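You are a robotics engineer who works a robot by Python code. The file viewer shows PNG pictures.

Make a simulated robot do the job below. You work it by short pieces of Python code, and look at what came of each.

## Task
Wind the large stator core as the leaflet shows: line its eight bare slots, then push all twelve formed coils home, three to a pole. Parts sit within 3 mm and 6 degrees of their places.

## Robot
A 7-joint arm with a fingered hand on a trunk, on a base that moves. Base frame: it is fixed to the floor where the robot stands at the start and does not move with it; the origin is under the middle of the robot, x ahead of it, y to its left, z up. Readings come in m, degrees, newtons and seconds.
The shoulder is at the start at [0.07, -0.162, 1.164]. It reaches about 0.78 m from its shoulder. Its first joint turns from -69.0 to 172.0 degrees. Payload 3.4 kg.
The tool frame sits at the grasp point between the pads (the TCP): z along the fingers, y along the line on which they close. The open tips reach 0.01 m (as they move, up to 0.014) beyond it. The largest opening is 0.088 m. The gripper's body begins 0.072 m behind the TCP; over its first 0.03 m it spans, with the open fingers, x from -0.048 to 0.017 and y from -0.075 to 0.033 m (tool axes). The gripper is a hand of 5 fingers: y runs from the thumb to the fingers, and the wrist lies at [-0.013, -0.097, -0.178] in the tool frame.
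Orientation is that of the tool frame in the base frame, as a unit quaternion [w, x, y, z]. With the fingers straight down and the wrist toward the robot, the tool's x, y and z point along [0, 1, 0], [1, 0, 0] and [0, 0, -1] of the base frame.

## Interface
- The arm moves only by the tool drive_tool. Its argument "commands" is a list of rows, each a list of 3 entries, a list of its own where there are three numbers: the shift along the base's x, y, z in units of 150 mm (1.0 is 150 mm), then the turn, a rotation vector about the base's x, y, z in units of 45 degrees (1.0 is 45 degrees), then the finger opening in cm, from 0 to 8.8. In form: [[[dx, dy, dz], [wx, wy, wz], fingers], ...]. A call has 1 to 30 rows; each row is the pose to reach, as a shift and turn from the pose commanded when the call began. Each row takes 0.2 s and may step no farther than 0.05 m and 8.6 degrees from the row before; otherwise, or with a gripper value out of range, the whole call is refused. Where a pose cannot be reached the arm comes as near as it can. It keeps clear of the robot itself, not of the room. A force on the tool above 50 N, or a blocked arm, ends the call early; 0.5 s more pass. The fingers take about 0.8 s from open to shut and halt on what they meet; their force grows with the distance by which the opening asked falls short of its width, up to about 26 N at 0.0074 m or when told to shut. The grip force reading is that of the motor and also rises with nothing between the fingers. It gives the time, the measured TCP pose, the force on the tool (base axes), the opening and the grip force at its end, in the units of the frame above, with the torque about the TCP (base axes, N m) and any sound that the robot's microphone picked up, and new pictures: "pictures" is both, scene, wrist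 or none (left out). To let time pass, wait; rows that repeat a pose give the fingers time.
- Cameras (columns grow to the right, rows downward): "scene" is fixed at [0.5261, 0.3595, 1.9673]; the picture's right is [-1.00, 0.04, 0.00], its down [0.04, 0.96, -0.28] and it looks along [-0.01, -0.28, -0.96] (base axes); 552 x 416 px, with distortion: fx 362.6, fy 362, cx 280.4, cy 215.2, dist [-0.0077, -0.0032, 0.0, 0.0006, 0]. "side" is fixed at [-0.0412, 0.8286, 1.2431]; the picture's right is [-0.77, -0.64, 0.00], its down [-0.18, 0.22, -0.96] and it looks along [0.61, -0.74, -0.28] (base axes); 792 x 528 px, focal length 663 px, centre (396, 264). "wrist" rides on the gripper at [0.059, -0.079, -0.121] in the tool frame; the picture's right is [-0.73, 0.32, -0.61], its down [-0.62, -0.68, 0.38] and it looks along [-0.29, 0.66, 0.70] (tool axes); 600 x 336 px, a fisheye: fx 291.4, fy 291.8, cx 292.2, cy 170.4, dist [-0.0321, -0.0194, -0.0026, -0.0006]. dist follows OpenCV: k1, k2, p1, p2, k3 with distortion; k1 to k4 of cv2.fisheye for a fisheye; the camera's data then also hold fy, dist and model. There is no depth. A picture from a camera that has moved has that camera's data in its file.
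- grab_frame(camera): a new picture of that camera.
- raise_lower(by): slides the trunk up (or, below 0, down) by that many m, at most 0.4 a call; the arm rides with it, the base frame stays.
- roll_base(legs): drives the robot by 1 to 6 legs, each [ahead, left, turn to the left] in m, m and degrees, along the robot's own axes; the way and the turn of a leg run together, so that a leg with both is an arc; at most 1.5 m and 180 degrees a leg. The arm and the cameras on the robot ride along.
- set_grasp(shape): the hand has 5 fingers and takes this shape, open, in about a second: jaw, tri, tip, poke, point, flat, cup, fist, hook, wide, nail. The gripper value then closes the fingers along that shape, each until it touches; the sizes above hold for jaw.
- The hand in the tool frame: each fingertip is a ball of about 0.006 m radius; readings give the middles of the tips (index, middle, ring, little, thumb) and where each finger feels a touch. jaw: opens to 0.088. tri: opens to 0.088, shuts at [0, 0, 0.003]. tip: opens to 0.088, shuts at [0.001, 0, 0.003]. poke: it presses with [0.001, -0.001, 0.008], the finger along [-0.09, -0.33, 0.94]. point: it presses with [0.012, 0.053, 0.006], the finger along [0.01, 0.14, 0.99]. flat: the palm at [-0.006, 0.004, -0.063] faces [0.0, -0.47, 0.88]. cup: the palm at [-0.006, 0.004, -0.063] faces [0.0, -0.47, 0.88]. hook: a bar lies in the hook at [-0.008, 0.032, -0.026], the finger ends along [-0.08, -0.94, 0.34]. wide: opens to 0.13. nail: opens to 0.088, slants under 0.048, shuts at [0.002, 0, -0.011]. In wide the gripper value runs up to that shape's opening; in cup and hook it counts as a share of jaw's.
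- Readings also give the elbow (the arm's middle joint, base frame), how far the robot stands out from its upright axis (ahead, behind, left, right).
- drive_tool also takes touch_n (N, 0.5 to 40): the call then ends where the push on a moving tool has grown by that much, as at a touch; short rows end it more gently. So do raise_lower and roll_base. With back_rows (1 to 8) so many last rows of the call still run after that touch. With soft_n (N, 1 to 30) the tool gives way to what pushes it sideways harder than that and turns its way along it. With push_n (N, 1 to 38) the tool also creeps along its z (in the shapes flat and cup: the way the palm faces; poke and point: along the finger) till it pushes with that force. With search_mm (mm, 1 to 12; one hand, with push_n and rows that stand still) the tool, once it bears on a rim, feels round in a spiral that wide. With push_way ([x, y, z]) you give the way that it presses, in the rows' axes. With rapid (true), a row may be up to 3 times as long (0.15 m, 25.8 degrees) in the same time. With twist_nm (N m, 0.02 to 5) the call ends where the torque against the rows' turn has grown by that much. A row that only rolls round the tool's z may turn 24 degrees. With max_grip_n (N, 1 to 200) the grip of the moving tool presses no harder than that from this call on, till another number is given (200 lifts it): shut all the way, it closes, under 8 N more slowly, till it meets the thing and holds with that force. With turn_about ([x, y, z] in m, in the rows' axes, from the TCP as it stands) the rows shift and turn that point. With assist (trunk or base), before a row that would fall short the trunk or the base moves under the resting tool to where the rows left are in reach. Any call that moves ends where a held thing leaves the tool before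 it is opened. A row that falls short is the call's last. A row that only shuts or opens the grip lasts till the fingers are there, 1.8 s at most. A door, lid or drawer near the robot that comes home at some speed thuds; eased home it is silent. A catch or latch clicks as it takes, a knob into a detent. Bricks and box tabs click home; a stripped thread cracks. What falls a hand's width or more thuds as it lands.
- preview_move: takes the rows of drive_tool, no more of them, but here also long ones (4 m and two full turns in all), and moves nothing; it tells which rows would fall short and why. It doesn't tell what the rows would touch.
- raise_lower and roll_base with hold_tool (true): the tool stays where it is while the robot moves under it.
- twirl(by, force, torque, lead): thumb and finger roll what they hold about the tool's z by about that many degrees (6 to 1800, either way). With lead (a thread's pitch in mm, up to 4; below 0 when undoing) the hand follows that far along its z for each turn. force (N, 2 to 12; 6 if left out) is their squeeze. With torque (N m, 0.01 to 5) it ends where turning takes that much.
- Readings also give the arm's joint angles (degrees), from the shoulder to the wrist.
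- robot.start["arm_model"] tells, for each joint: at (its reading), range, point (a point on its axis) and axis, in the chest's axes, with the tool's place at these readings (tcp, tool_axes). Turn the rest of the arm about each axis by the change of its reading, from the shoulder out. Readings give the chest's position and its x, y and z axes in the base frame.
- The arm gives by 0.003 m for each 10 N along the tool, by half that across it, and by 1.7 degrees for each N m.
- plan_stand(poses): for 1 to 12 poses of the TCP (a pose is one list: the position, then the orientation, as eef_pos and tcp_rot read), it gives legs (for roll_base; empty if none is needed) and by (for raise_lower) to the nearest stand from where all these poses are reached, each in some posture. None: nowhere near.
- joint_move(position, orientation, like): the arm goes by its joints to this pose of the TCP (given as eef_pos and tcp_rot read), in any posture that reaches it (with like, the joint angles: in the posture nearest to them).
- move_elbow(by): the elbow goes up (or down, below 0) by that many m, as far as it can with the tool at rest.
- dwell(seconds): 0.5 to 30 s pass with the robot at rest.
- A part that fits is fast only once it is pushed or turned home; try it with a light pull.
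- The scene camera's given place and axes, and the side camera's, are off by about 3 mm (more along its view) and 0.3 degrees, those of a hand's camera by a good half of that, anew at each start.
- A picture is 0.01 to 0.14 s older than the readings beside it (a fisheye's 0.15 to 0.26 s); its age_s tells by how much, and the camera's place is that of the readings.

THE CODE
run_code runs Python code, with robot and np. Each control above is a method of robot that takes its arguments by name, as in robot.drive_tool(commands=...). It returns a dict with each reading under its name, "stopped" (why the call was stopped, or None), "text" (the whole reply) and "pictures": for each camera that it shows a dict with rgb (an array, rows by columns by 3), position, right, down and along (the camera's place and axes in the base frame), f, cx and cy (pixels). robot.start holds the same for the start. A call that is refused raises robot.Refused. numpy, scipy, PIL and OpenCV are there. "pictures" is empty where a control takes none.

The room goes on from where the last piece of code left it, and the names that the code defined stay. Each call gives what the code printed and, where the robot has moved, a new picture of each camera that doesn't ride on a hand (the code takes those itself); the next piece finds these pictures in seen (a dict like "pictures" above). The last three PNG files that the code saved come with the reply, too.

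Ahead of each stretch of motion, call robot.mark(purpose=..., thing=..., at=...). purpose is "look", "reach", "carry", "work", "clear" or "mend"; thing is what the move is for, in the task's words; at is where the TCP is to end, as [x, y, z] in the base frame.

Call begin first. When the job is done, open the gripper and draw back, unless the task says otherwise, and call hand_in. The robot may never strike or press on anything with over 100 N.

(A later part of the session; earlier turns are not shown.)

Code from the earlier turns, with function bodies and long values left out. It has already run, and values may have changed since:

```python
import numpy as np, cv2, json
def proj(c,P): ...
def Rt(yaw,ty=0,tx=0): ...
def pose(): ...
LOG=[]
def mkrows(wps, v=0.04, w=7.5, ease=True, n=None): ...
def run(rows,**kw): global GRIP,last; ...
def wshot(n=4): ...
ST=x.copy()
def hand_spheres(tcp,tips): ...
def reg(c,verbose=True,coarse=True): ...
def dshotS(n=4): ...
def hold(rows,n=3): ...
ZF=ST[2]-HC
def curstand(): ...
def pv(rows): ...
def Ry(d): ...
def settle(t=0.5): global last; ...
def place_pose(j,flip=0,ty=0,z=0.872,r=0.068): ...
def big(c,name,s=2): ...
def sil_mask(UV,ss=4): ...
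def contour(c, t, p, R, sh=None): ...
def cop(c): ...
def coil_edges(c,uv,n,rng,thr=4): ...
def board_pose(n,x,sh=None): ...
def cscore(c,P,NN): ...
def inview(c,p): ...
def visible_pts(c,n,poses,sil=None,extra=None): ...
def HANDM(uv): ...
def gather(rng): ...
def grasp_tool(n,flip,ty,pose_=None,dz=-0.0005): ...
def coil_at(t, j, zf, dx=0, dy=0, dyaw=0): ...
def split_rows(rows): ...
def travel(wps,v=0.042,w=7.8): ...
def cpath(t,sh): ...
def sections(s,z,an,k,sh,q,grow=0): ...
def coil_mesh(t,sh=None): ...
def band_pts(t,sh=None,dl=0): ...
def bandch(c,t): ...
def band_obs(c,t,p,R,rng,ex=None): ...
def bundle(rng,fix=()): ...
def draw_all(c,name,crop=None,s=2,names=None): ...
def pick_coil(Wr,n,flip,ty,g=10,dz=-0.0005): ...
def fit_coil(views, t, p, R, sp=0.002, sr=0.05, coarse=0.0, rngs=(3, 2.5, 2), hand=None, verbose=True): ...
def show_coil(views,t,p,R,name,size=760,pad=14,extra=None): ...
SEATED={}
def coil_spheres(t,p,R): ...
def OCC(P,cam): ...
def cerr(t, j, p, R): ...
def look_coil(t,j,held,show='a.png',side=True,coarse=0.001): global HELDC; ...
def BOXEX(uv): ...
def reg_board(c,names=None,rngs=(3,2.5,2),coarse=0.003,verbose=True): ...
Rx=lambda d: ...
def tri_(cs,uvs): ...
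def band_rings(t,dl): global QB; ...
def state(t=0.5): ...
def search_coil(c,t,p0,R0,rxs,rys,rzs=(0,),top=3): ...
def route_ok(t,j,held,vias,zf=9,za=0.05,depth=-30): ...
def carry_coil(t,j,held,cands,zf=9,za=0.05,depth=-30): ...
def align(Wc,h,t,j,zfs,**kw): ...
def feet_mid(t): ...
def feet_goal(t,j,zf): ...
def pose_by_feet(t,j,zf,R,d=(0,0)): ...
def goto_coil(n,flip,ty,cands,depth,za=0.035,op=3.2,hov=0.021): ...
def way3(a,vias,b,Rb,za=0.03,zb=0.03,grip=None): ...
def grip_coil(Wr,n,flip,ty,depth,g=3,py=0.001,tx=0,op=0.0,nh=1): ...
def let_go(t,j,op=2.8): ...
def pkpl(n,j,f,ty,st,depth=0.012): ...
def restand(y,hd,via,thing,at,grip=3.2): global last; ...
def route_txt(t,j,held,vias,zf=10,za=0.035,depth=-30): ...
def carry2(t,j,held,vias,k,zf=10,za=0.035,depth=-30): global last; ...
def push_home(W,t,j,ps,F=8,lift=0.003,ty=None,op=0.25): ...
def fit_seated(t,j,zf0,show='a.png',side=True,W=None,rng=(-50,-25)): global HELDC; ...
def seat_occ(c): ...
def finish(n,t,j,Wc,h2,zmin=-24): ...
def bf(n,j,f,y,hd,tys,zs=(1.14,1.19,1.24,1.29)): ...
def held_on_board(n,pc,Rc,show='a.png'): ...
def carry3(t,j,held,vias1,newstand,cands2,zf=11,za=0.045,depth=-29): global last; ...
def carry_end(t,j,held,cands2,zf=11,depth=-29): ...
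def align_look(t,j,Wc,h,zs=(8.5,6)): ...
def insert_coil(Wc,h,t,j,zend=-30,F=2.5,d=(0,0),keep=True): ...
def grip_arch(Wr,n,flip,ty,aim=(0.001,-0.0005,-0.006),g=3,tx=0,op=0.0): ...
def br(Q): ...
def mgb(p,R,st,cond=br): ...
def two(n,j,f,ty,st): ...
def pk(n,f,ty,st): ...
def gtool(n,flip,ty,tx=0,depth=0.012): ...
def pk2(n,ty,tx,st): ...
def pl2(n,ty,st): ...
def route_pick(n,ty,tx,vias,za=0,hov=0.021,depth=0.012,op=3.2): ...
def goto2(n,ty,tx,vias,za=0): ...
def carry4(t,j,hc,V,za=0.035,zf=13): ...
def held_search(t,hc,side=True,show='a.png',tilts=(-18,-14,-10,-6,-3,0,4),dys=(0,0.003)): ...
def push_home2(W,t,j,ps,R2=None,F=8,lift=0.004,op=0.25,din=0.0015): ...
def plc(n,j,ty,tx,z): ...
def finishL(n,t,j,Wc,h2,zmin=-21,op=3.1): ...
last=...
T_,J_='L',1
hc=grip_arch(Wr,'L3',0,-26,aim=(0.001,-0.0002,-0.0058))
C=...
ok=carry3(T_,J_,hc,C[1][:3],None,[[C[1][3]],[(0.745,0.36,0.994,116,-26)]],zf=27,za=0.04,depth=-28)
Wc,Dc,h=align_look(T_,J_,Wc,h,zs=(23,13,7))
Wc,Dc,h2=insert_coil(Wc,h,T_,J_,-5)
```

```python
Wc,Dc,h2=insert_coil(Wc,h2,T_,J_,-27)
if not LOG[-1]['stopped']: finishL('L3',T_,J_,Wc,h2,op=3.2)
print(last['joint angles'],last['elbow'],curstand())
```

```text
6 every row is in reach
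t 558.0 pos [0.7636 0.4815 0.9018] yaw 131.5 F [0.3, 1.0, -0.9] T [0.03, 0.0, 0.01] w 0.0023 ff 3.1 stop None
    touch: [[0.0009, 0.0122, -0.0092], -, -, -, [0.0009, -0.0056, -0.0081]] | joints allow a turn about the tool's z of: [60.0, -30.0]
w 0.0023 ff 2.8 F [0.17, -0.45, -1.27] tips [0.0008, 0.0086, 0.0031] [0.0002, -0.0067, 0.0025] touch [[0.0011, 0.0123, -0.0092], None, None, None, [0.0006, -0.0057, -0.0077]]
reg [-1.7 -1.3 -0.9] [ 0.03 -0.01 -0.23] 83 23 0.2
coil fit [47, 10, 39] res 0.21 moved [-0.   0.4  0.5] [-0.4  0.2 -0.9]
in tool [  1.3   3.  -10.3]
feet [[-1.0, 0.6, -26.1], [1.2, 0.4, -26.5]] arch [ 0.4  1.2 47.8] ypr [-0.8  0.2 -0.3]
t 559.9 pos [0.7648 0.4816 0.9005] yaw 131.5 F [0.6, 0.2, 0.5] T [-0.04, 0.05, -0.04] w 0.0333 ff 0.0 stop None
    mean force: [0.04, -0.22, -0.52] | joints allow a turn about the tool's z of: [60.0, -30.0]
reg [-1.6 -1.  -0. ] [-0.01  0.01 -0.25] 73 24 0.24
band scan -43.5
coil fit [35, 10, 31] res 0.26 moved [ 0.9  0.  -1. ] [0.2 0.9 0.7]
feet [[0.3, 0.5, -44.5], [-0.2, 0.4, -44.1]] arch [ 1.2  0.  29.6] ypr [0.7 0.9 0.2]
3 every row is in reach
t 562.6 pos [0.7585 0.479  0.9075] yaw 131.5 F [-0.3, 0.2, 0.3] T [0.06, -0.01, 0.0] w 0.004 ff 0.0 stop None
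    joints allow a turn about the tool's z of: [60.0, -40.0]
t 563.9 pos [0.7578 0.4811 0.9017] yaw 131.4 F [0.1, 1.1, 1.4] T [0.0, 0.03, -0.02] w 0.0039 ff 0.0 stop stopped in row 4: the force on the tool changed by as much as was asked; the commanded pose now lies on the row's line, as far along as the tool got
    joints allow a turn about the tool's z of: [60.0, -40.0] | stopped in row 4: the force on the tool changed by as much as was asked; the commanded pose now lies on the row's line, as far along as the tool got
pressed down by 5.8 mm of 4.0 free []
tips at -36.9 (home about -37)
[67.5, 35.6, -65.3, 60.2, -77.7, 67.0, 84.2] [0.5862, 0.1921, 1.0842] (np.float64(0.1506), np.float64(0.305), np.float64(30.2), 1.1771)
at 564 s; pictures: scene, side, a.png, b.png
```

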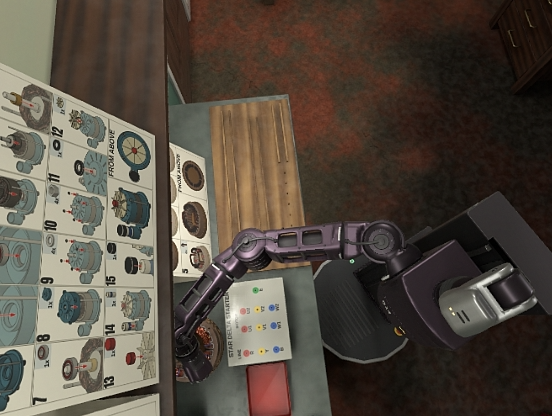

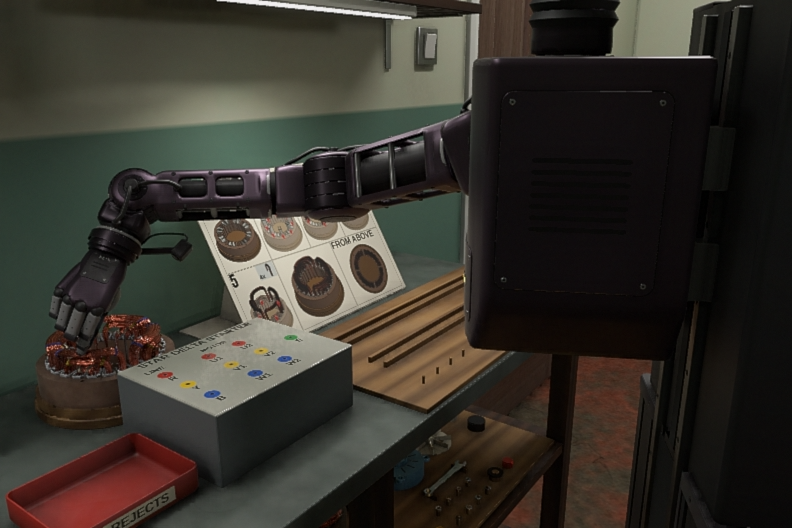

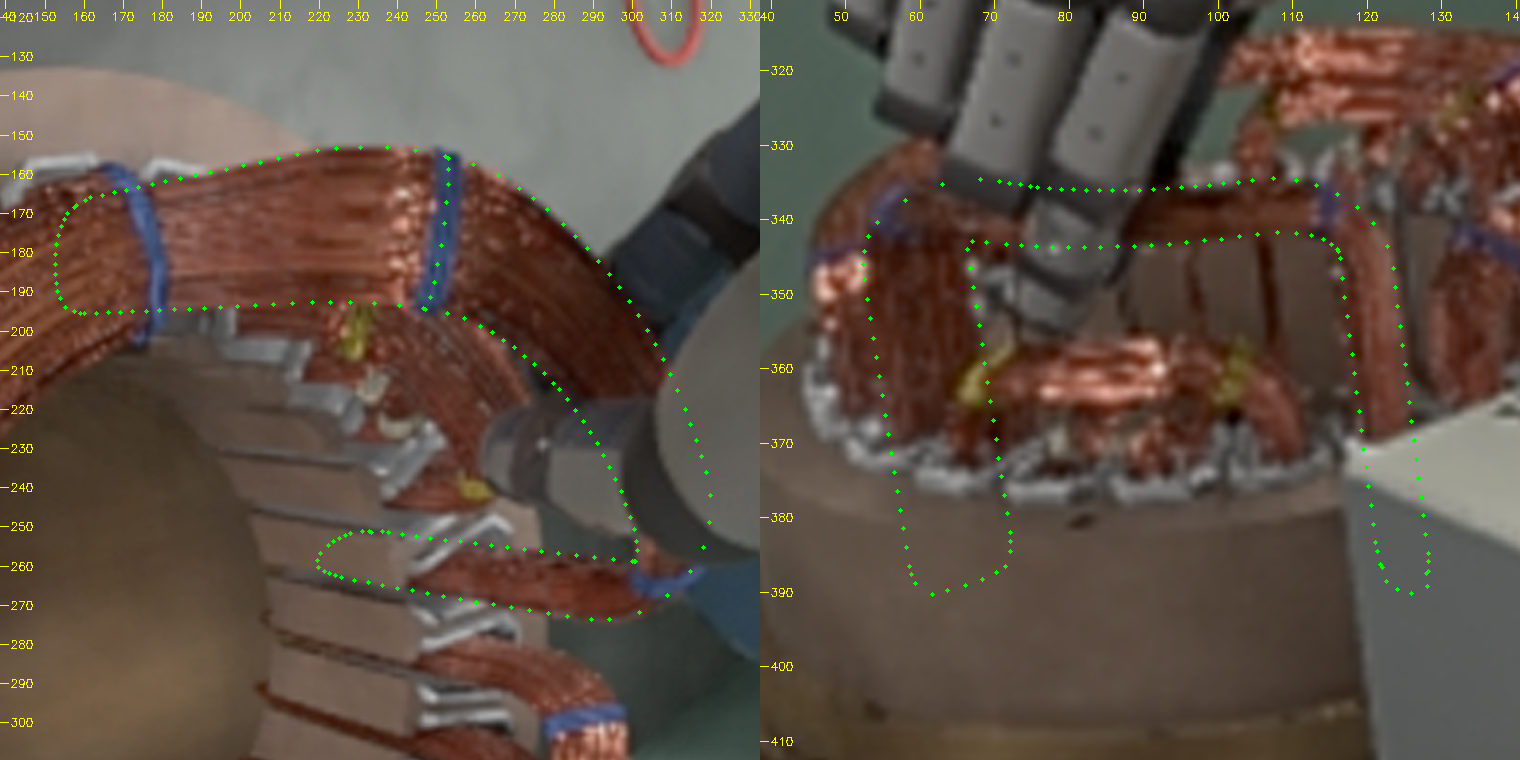

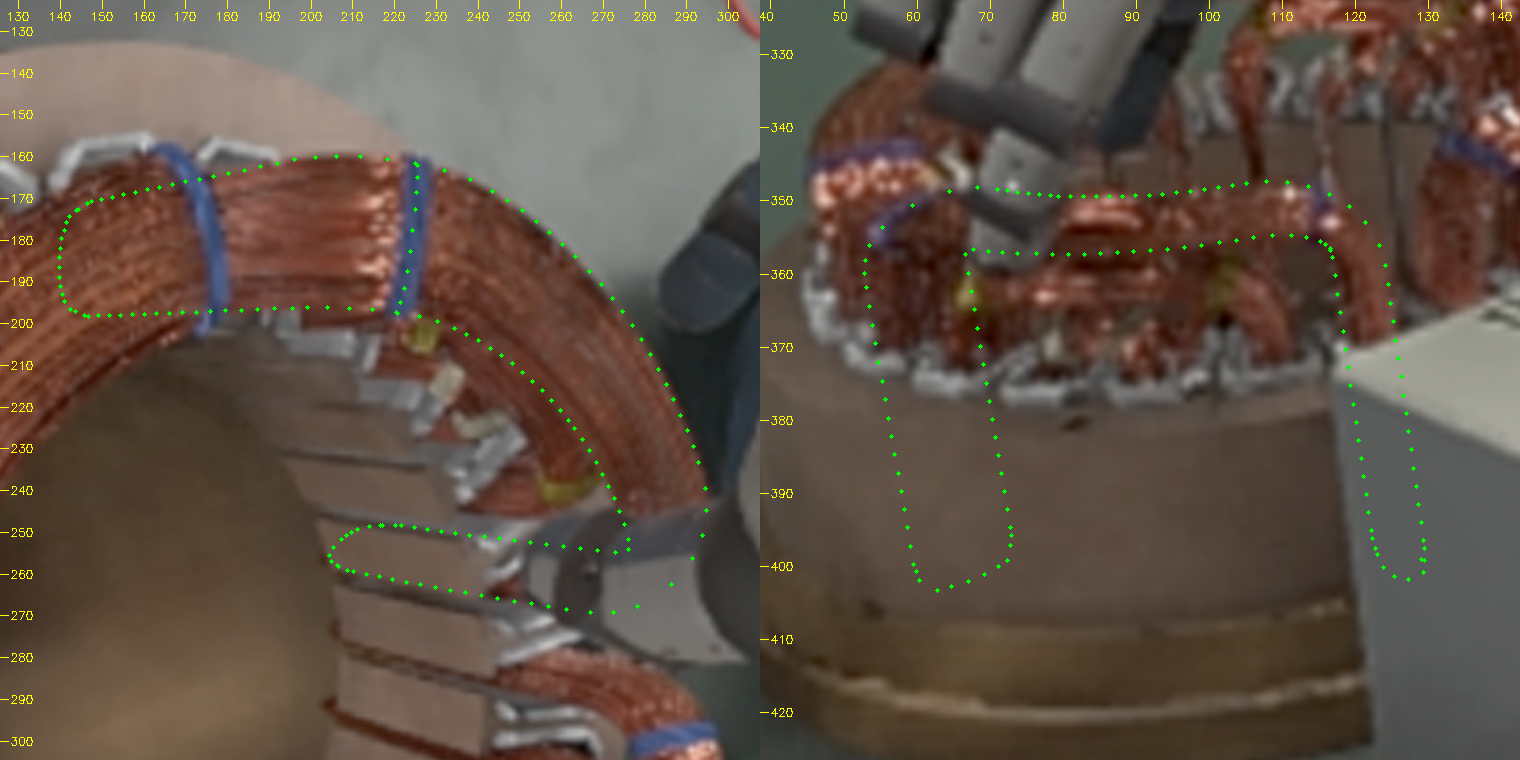

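```python
p0,R0=pose()
robot.mark(purpose='clear',thing='wound stator',at=[0.66,0.28,1.03])
w=[(p0+[0,0,0.035],None,None),(np.array([0.765,0.46,0.985]),Rt(118,-22,2),5.0)]
rows=hold(mkrows(w,v=0.034),1)
if pv(rows):
    run(rows); settle(0.6)
    W=wshot(8); D=dshotS(8)
    from PIL import Image
    c0=proj(W,np.array([[ST[0],ST[1],ZF]]))[0]; print(c0)
    im=Image.fromarray(np.uint8(np.clip(W['rgb'],0,255)))
    x0=int(np.clip(c0[0]-140,0,320)); y0=int(np.clip(c0[1]-120,0,96))
    im.crop((x0,y0,x0+280,y0+240)).resize((1260,1080),Image.BICUBIC).save('a.png')
    Image.fromarray(np.uint8(np.clip(D['rgb'][295:435,20:190],0,255))).resize((1360,1120),Image.BICUBIC).save('b.png')
```

```text
6 every row is in reach
t 565.6 pos [0.7664 0.4577 0.9858] yaw 117.9 F [-1.1, -0.6, -0.8] T [-0.02, -0.01, 0.01] w 0.0489 ff 0.1 stop None
    joints allow a turn about the tool's z of: [40.0, -50.0]
[154.6543 265.7466]
at 566 s; pictures: scene, side, a.png, b.png
```

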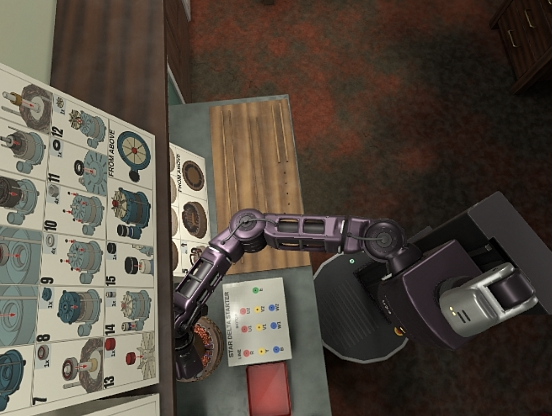

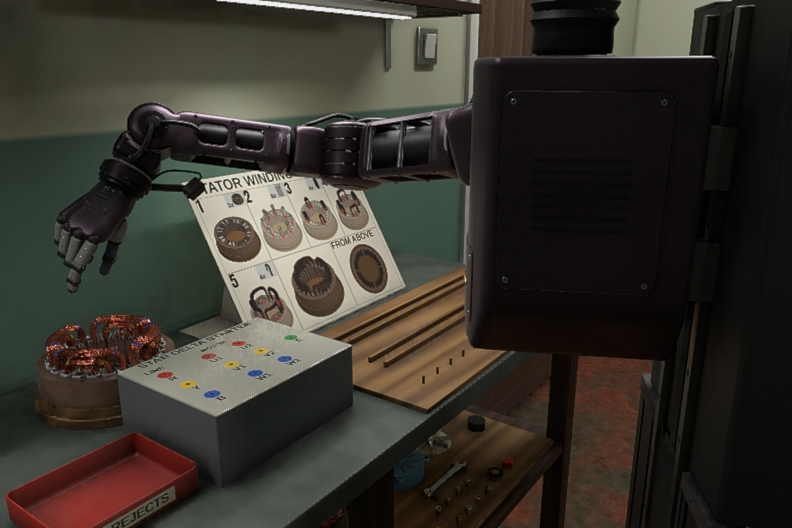

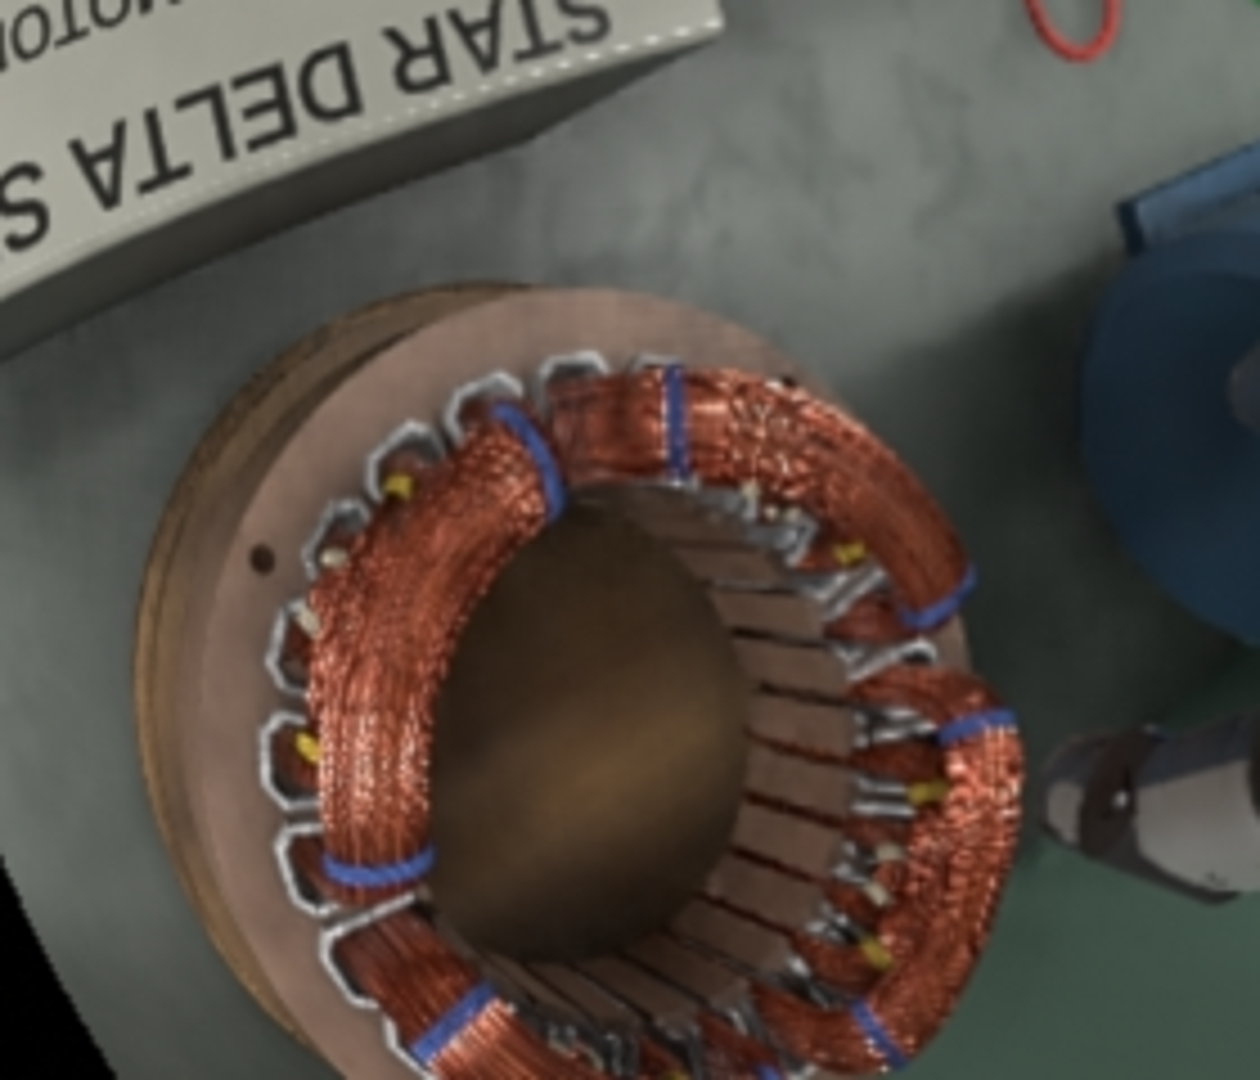

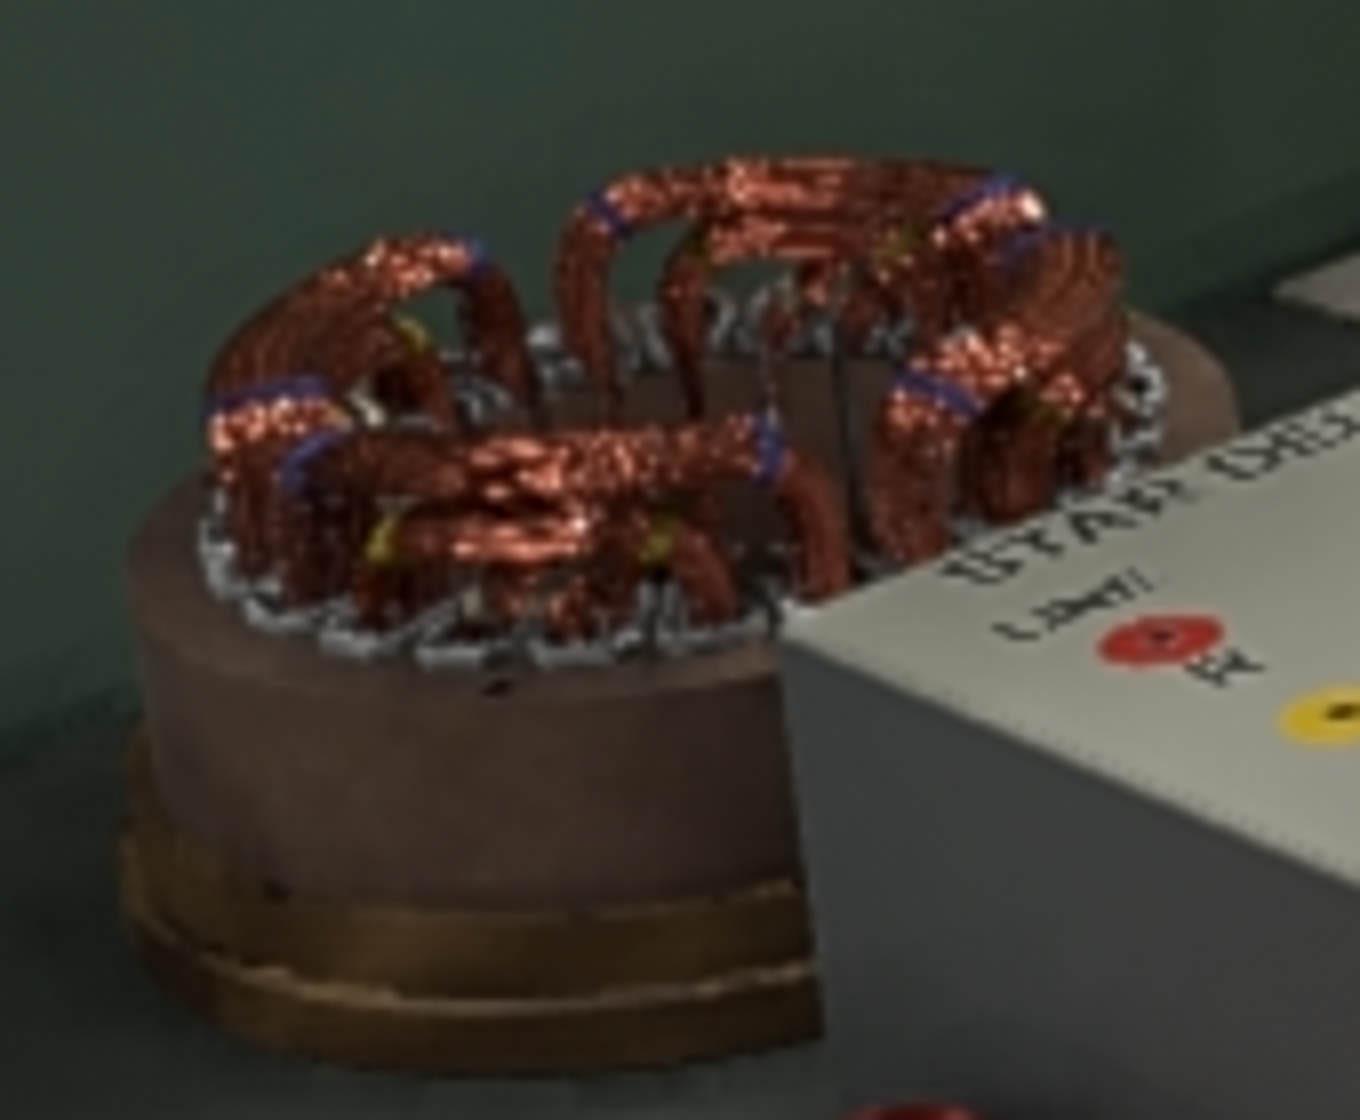

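```python
HELDC=None
Wg=reg(wshot(8)); D=dshotS(8); Wg['zmin']=ZF+0.004; D['zmin']=ZF+0.006; D['wt']=0.8; D['ex']=BOXEX
hs=hand_spheres(Wg['tcp'],Wg['tips'])
names={'L0':2,'L1':3,'L2':0,'L3':1}
full=dict(SEATED)
for n,j in names.items():
    SEATED.clear(); SEATED.update({k:v for k,v in full.items() if k!=n})
    Wg['occ']=seat_occ(Wg); D['occ']=seat_occ(D)
    try:
        p,R=fit_coil([Wg,D],'L',*coil_at('L',j,-45),sp=0.002,sr=0.03,hand=hs); print(n,j,end=' '); cerr('L',j,p,R)
    except Exception as e: print(n,e)
SEATED.clear(); SEATED.update(full)
from PIL import ImageDraw
def ov(c,box,s,fn):
    im=Image.fromarray(np.uint8(np.clip(c['rgb']*(1.0 if c is Wg else 1.5),0,255))).crop(box).resize(((box[2]-box[0])*s,(box[3]-box[1])*s),Image.BICUBIC); d=ImageDraw.Draw(im)
    for n,(p,R) in SEATED.items():
        P=band_pts(n[0])[0]@R.T+p
        for u in proj(c,P):
            x,y=(u[0]+0.5-box[0])*s,(u[1]+0.5-box[1])*s; d.ellipse((x-1.5,y-1.5,x+1.5,y+1.5),fill={'S':(255,0,255),'M':(0,255,0),'L':(0,255,255)}[n[0]])
    im.save(fn)
ov(Wg,(40,160,260,336),6,'a.png'); ov(D,(30,305,180,390),9,'b.png')
print(len(SEATED))
```

```text
reg [-1.7 -0.1  0.9] [ 0.03 -0.09 -0.29] 110 35 0.11
coil fit [33, 19, 19] res 0.22 moved [-1.2 -0.4  0.9] [-0.  -1.6  0. ]
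L0 2 feet [[1.3, 0.3, -44.5], [0.6, -1.1, -44.5]] arch [-0.9 -0.4 30. ] ypr [ 0.  -1.6 -0. ]
coil fit [21, 9, 49] res 0.15 moved [-1.3 -0.4  0.3] [-0.4 -0.4  0.6]
L1 3 feet [[0.5, -0.9, -44.5], [-1.3, -0.2, -45.0]] arch [-1.  -0.4 29.4] ypr [ 0.6 -0.4 -0.4]
coil fit [48, 15, 51] res 0.19 moved [-0.9  0.3  0.1] [ 0.5 -0.5 -0.4]
L2 0 feet [[-0.8, 0.7, -45.3], [0.9, 0.6, -44.6]] arch [-0.6  0.3 29.2] ypr [-0.4 -0.5  0.5]
coil fit [50, 17, 28] res 0.28 moved [-0.7 -0.3  0.4] [0.2 0.1 0.4]
L3 1 feet [[-0.1, -0.2, -44.7], [-0.6, 0.3, -44.4]] arch [-0.4 -0.3 29.5] ypr [0.4 0.1 0.2]
12
at 566 s; pictures: a.png, b.png
```

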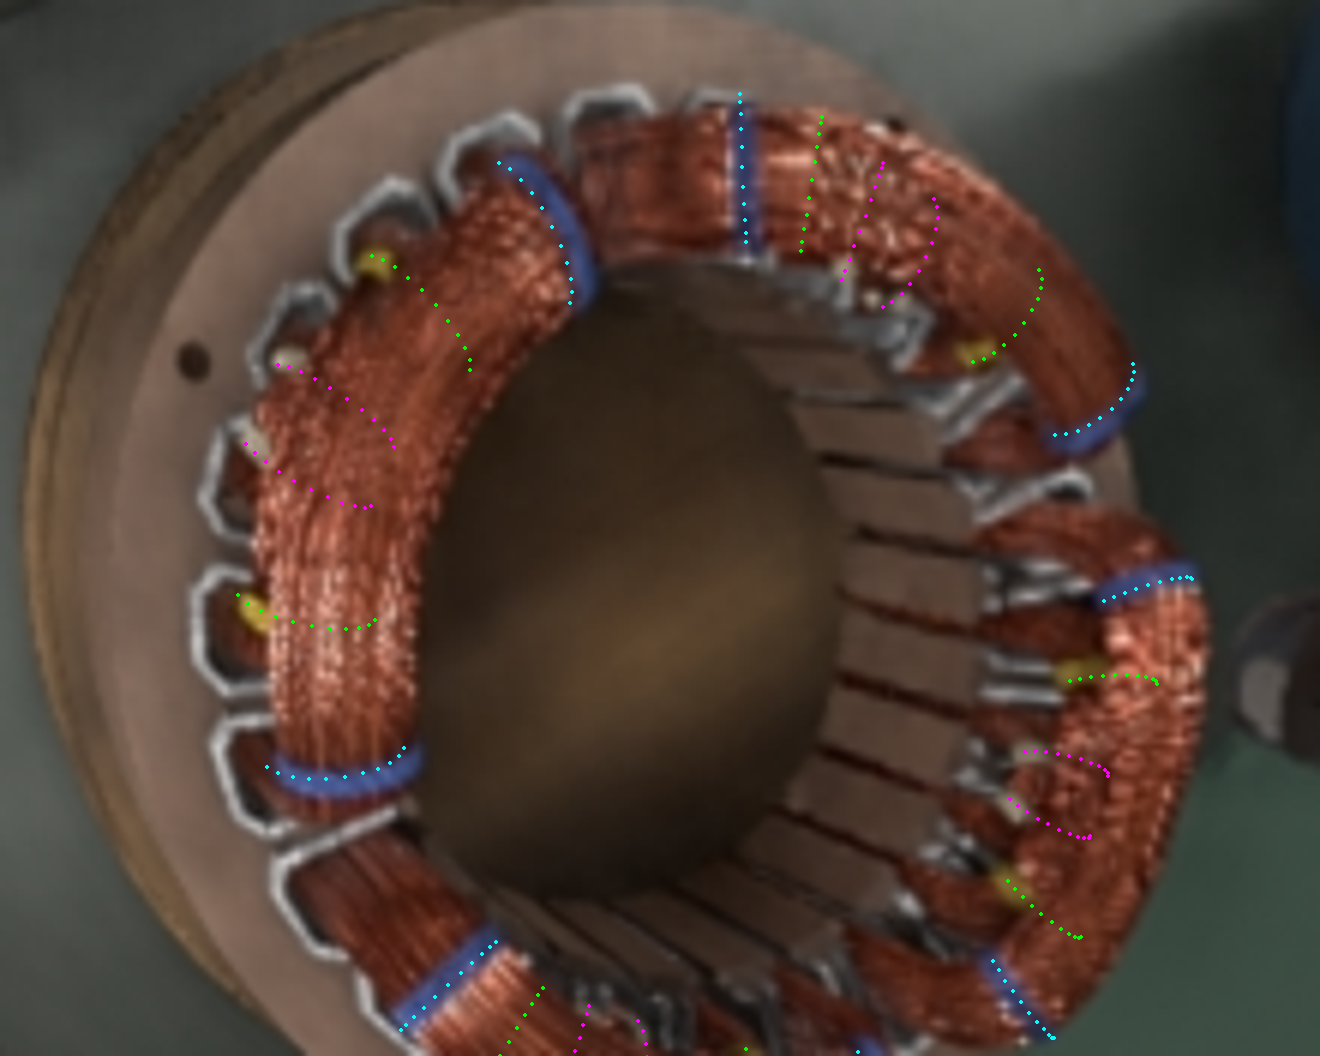

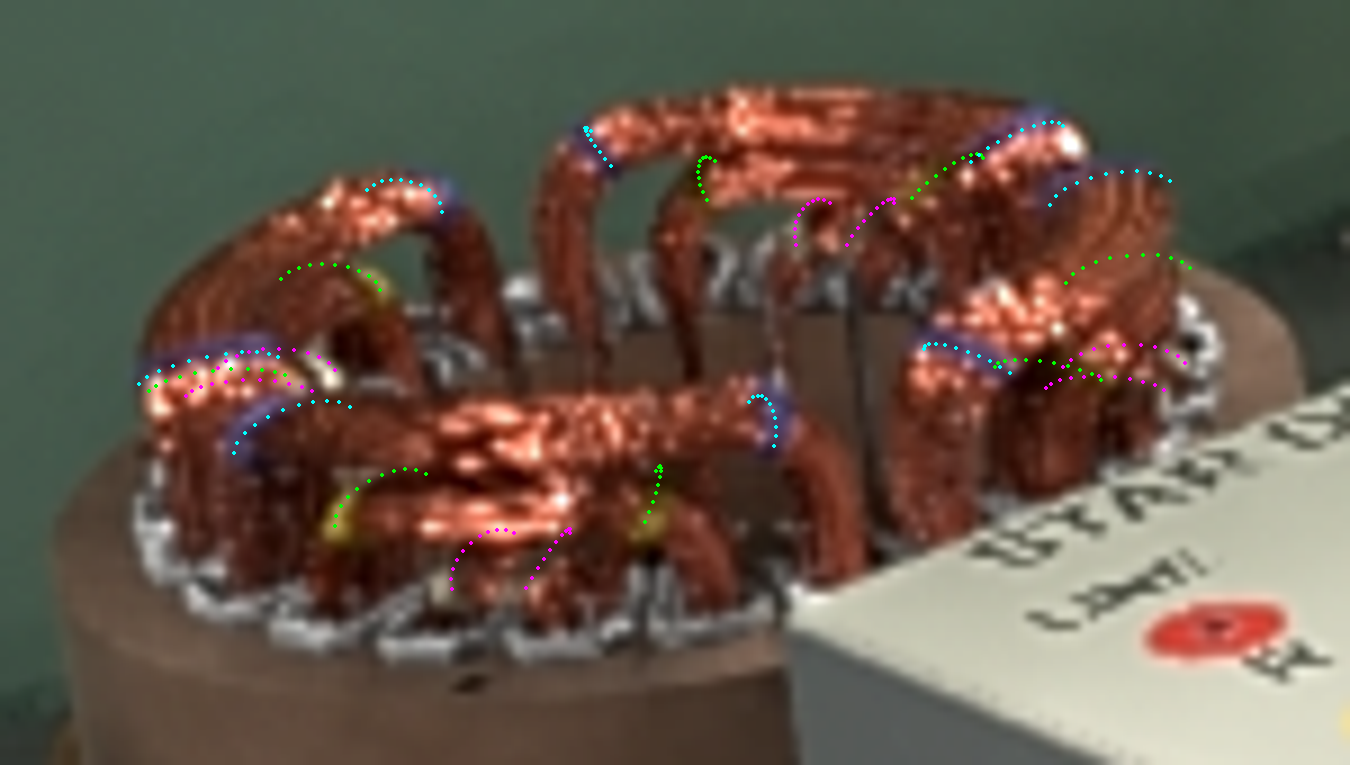

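```python
robot.mark(purpose='clear',thing='wound stator',at=[0.62,0.17,1.02])
w=[(np.array([0.715,0.35,1.01]),Rt(100,-20,0),7.0),(np.array([0.62,0.17,1.02]),Rt(70,-15,0),8.8)]
rows=hold(mkrows(w,v=0.04),1)
if pv(rows):
    run(rows); settle(0.6); print(last['joint angles'],last['elbow'],last['gripper_width'])
    S=robot.grab_frame(camera='scene'); S=S['pictures']['scene'] if 'pictures' in S else S
    Image.fromarray(np.uint8(S['rgb'])).crop((150,80,350,416)).resize((700,1176),Image.BICUBIC).save('a.png')
    S0=robot.start['pictures']
    Image.fromarray(np.uint8(S0['scene']['rgb'])).crop((150,80,350,416)).resize((700,1176),Image.BICUBIC).save('b.png')
```

```text
11 every row is in reach
t 569.4 pos [0.6189 0.1692 1.0204] yaw 70.1 F [0.4, -0.3, -0.2] T [0.0, 0.01, 0.0] w 0.0812 ff 0.1 stop None
    joints allow a turn about the tool's z of: [0.0, -50.0]
[66.0, 112.2, -68.9, 132.4, -85.1, 43.7, 157.0] [0.3692, -0.0917, 1.2239] 0.0812
at 570 s; pictures: scene, side, a.png, b.png
```

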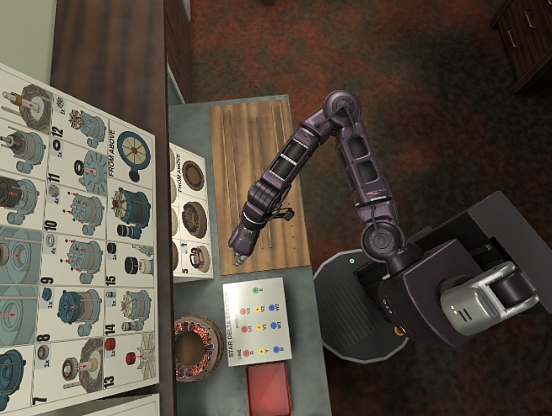

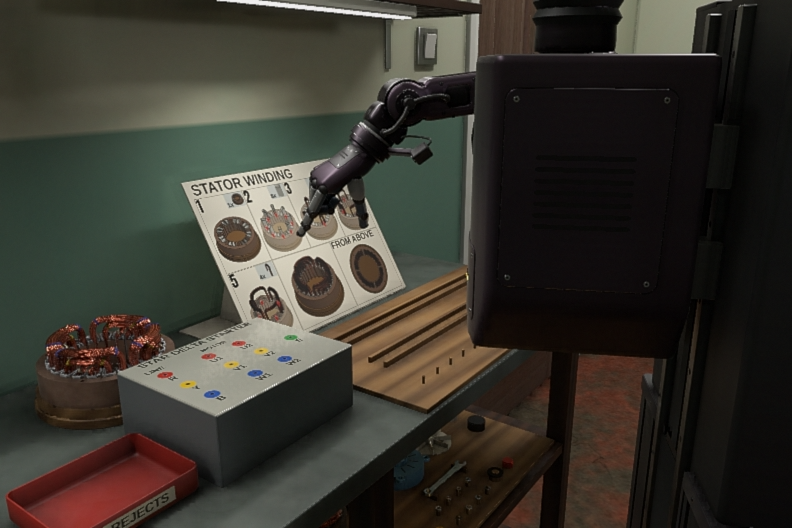

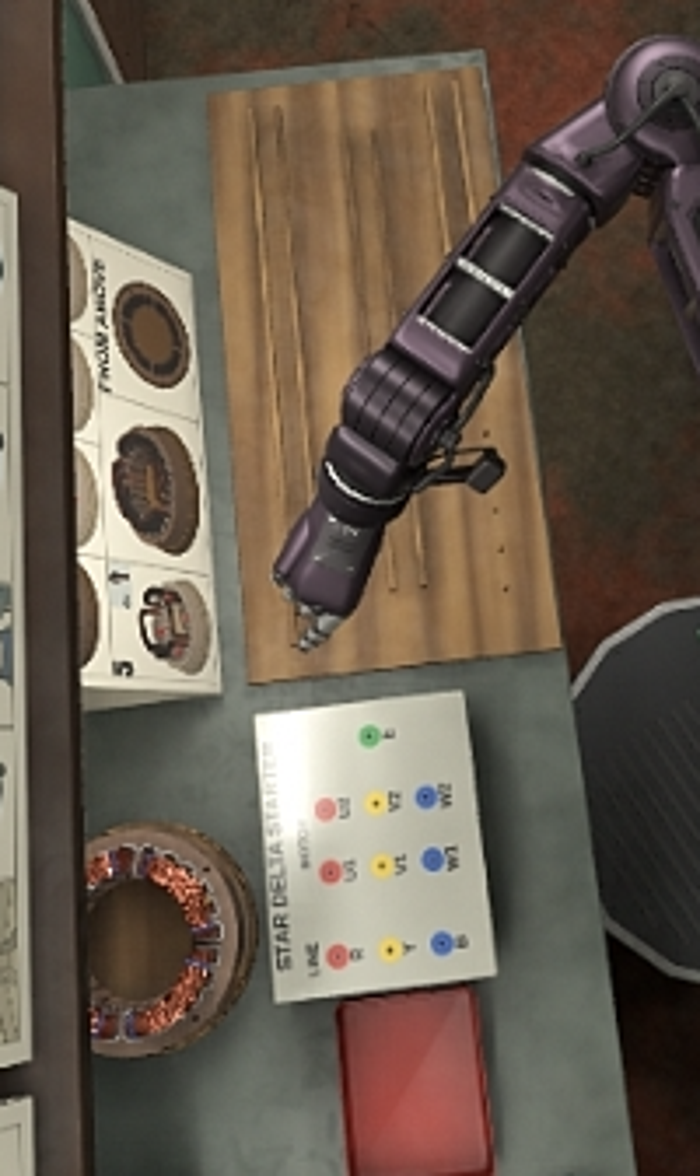

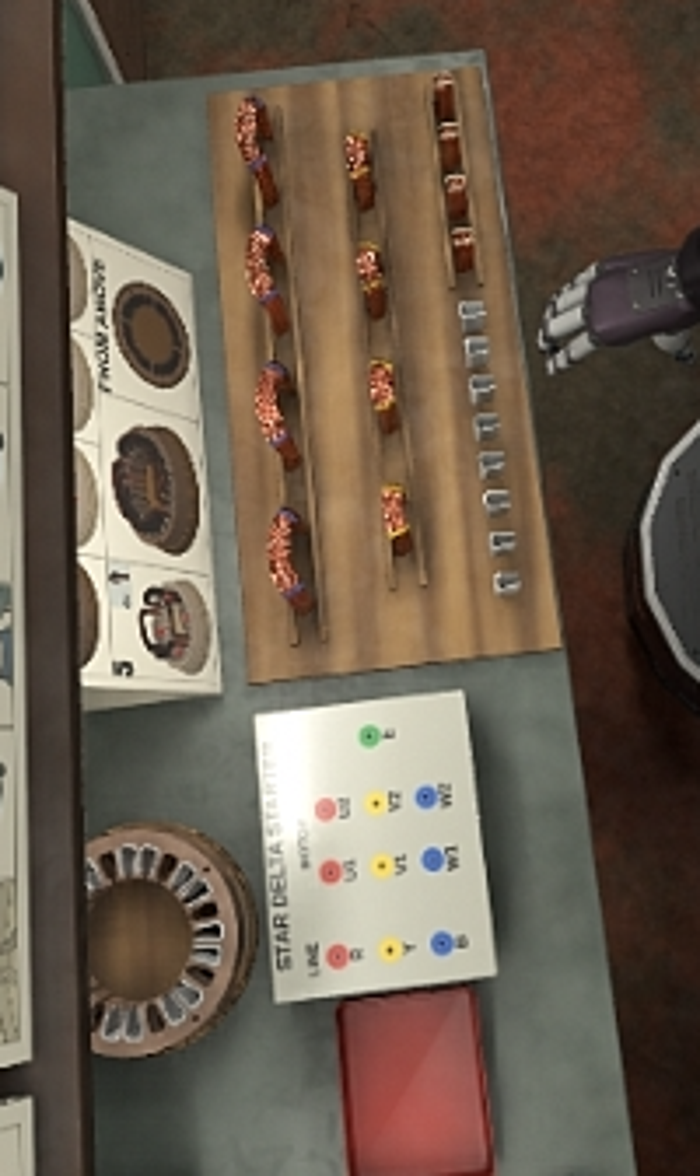

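```python
import cv2
D=dshotS(4)
def sh(a,b,box):
    A=cv2.cvtColor(np.uint8(np.clip(a,0,255)),cv2.COLOR_RGB2GRAY)[box[1]:box[3],box[0]:box[2]].astype(np.float32); B=cv2.cvtColor(np.uint8(np.clip(b,0,255)),cv2.COLOR_RGB2GRAY)[box[1]:box[3],box[0]:box[2]].astype(np.float32)
    M=np.eye(2,3,dtype=np.float32)
    try: cc,M=cv2.findTransformECC(A,B,M,cv2.MOTION_TRANSLATION); return np.round(M[:,2],2),round(cc,3)
    except Exception as e: return 'fail'
for nm,box in (('tray',(240,368,298,415)),('box',(222,280,295,365)),('leaflet',(172,145,212,280)),('board edge',(205,95,225,275))): print('scene',nm,sh(S0['scene']['rgb'],S['rgb'],box))
if 'side' in S0:
    for nm,box in (('tray',(0,430,205,527)),('box',(120,335,350,470)),('stator base',(30,385,118,432))): print('side',nm,sh(S0['side']['rgb'],D['rgb'],box))
    Image.fromarray(np.vstack([np.uint8(S0['side']['rgb'])[280:528,:480],np.uint8(np.clip(D['rgb'],0,255))[280:528,:480]])).resize((960,992),Image.BICUBIC).save('a.png')
```

```text
scene tray (array([-0.01, -0.44], dtype=float32), 0.957)
scene box (array([-0.17,  0.03], dtype=float32), 0.991)
scene leaflet (array([ 0.02, -0.02], dtype=float32), 0.997)
scene board edge (array([0.11, 0.13], dtype=float32), 0.948)
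side tray (array([0.01, 0.  ], dtype=float32), 0.998)
side box (array([-0.37,  0.  ], dtype=float32), 0.982)
side stator base (array([-0.1 ,  0.02], dtype=float32), 0.988)
at 572 s; pictures: a.png
```

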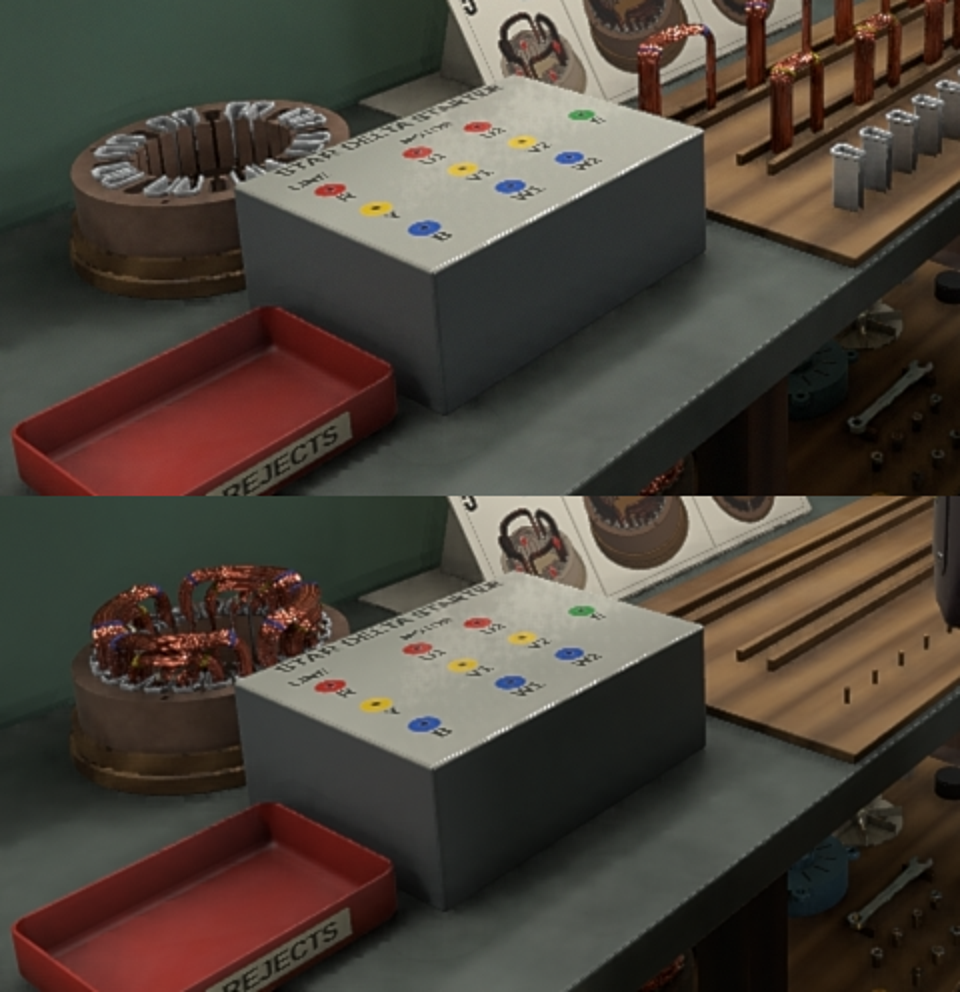

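Request:
hand_in()

```text
Handed in.
```

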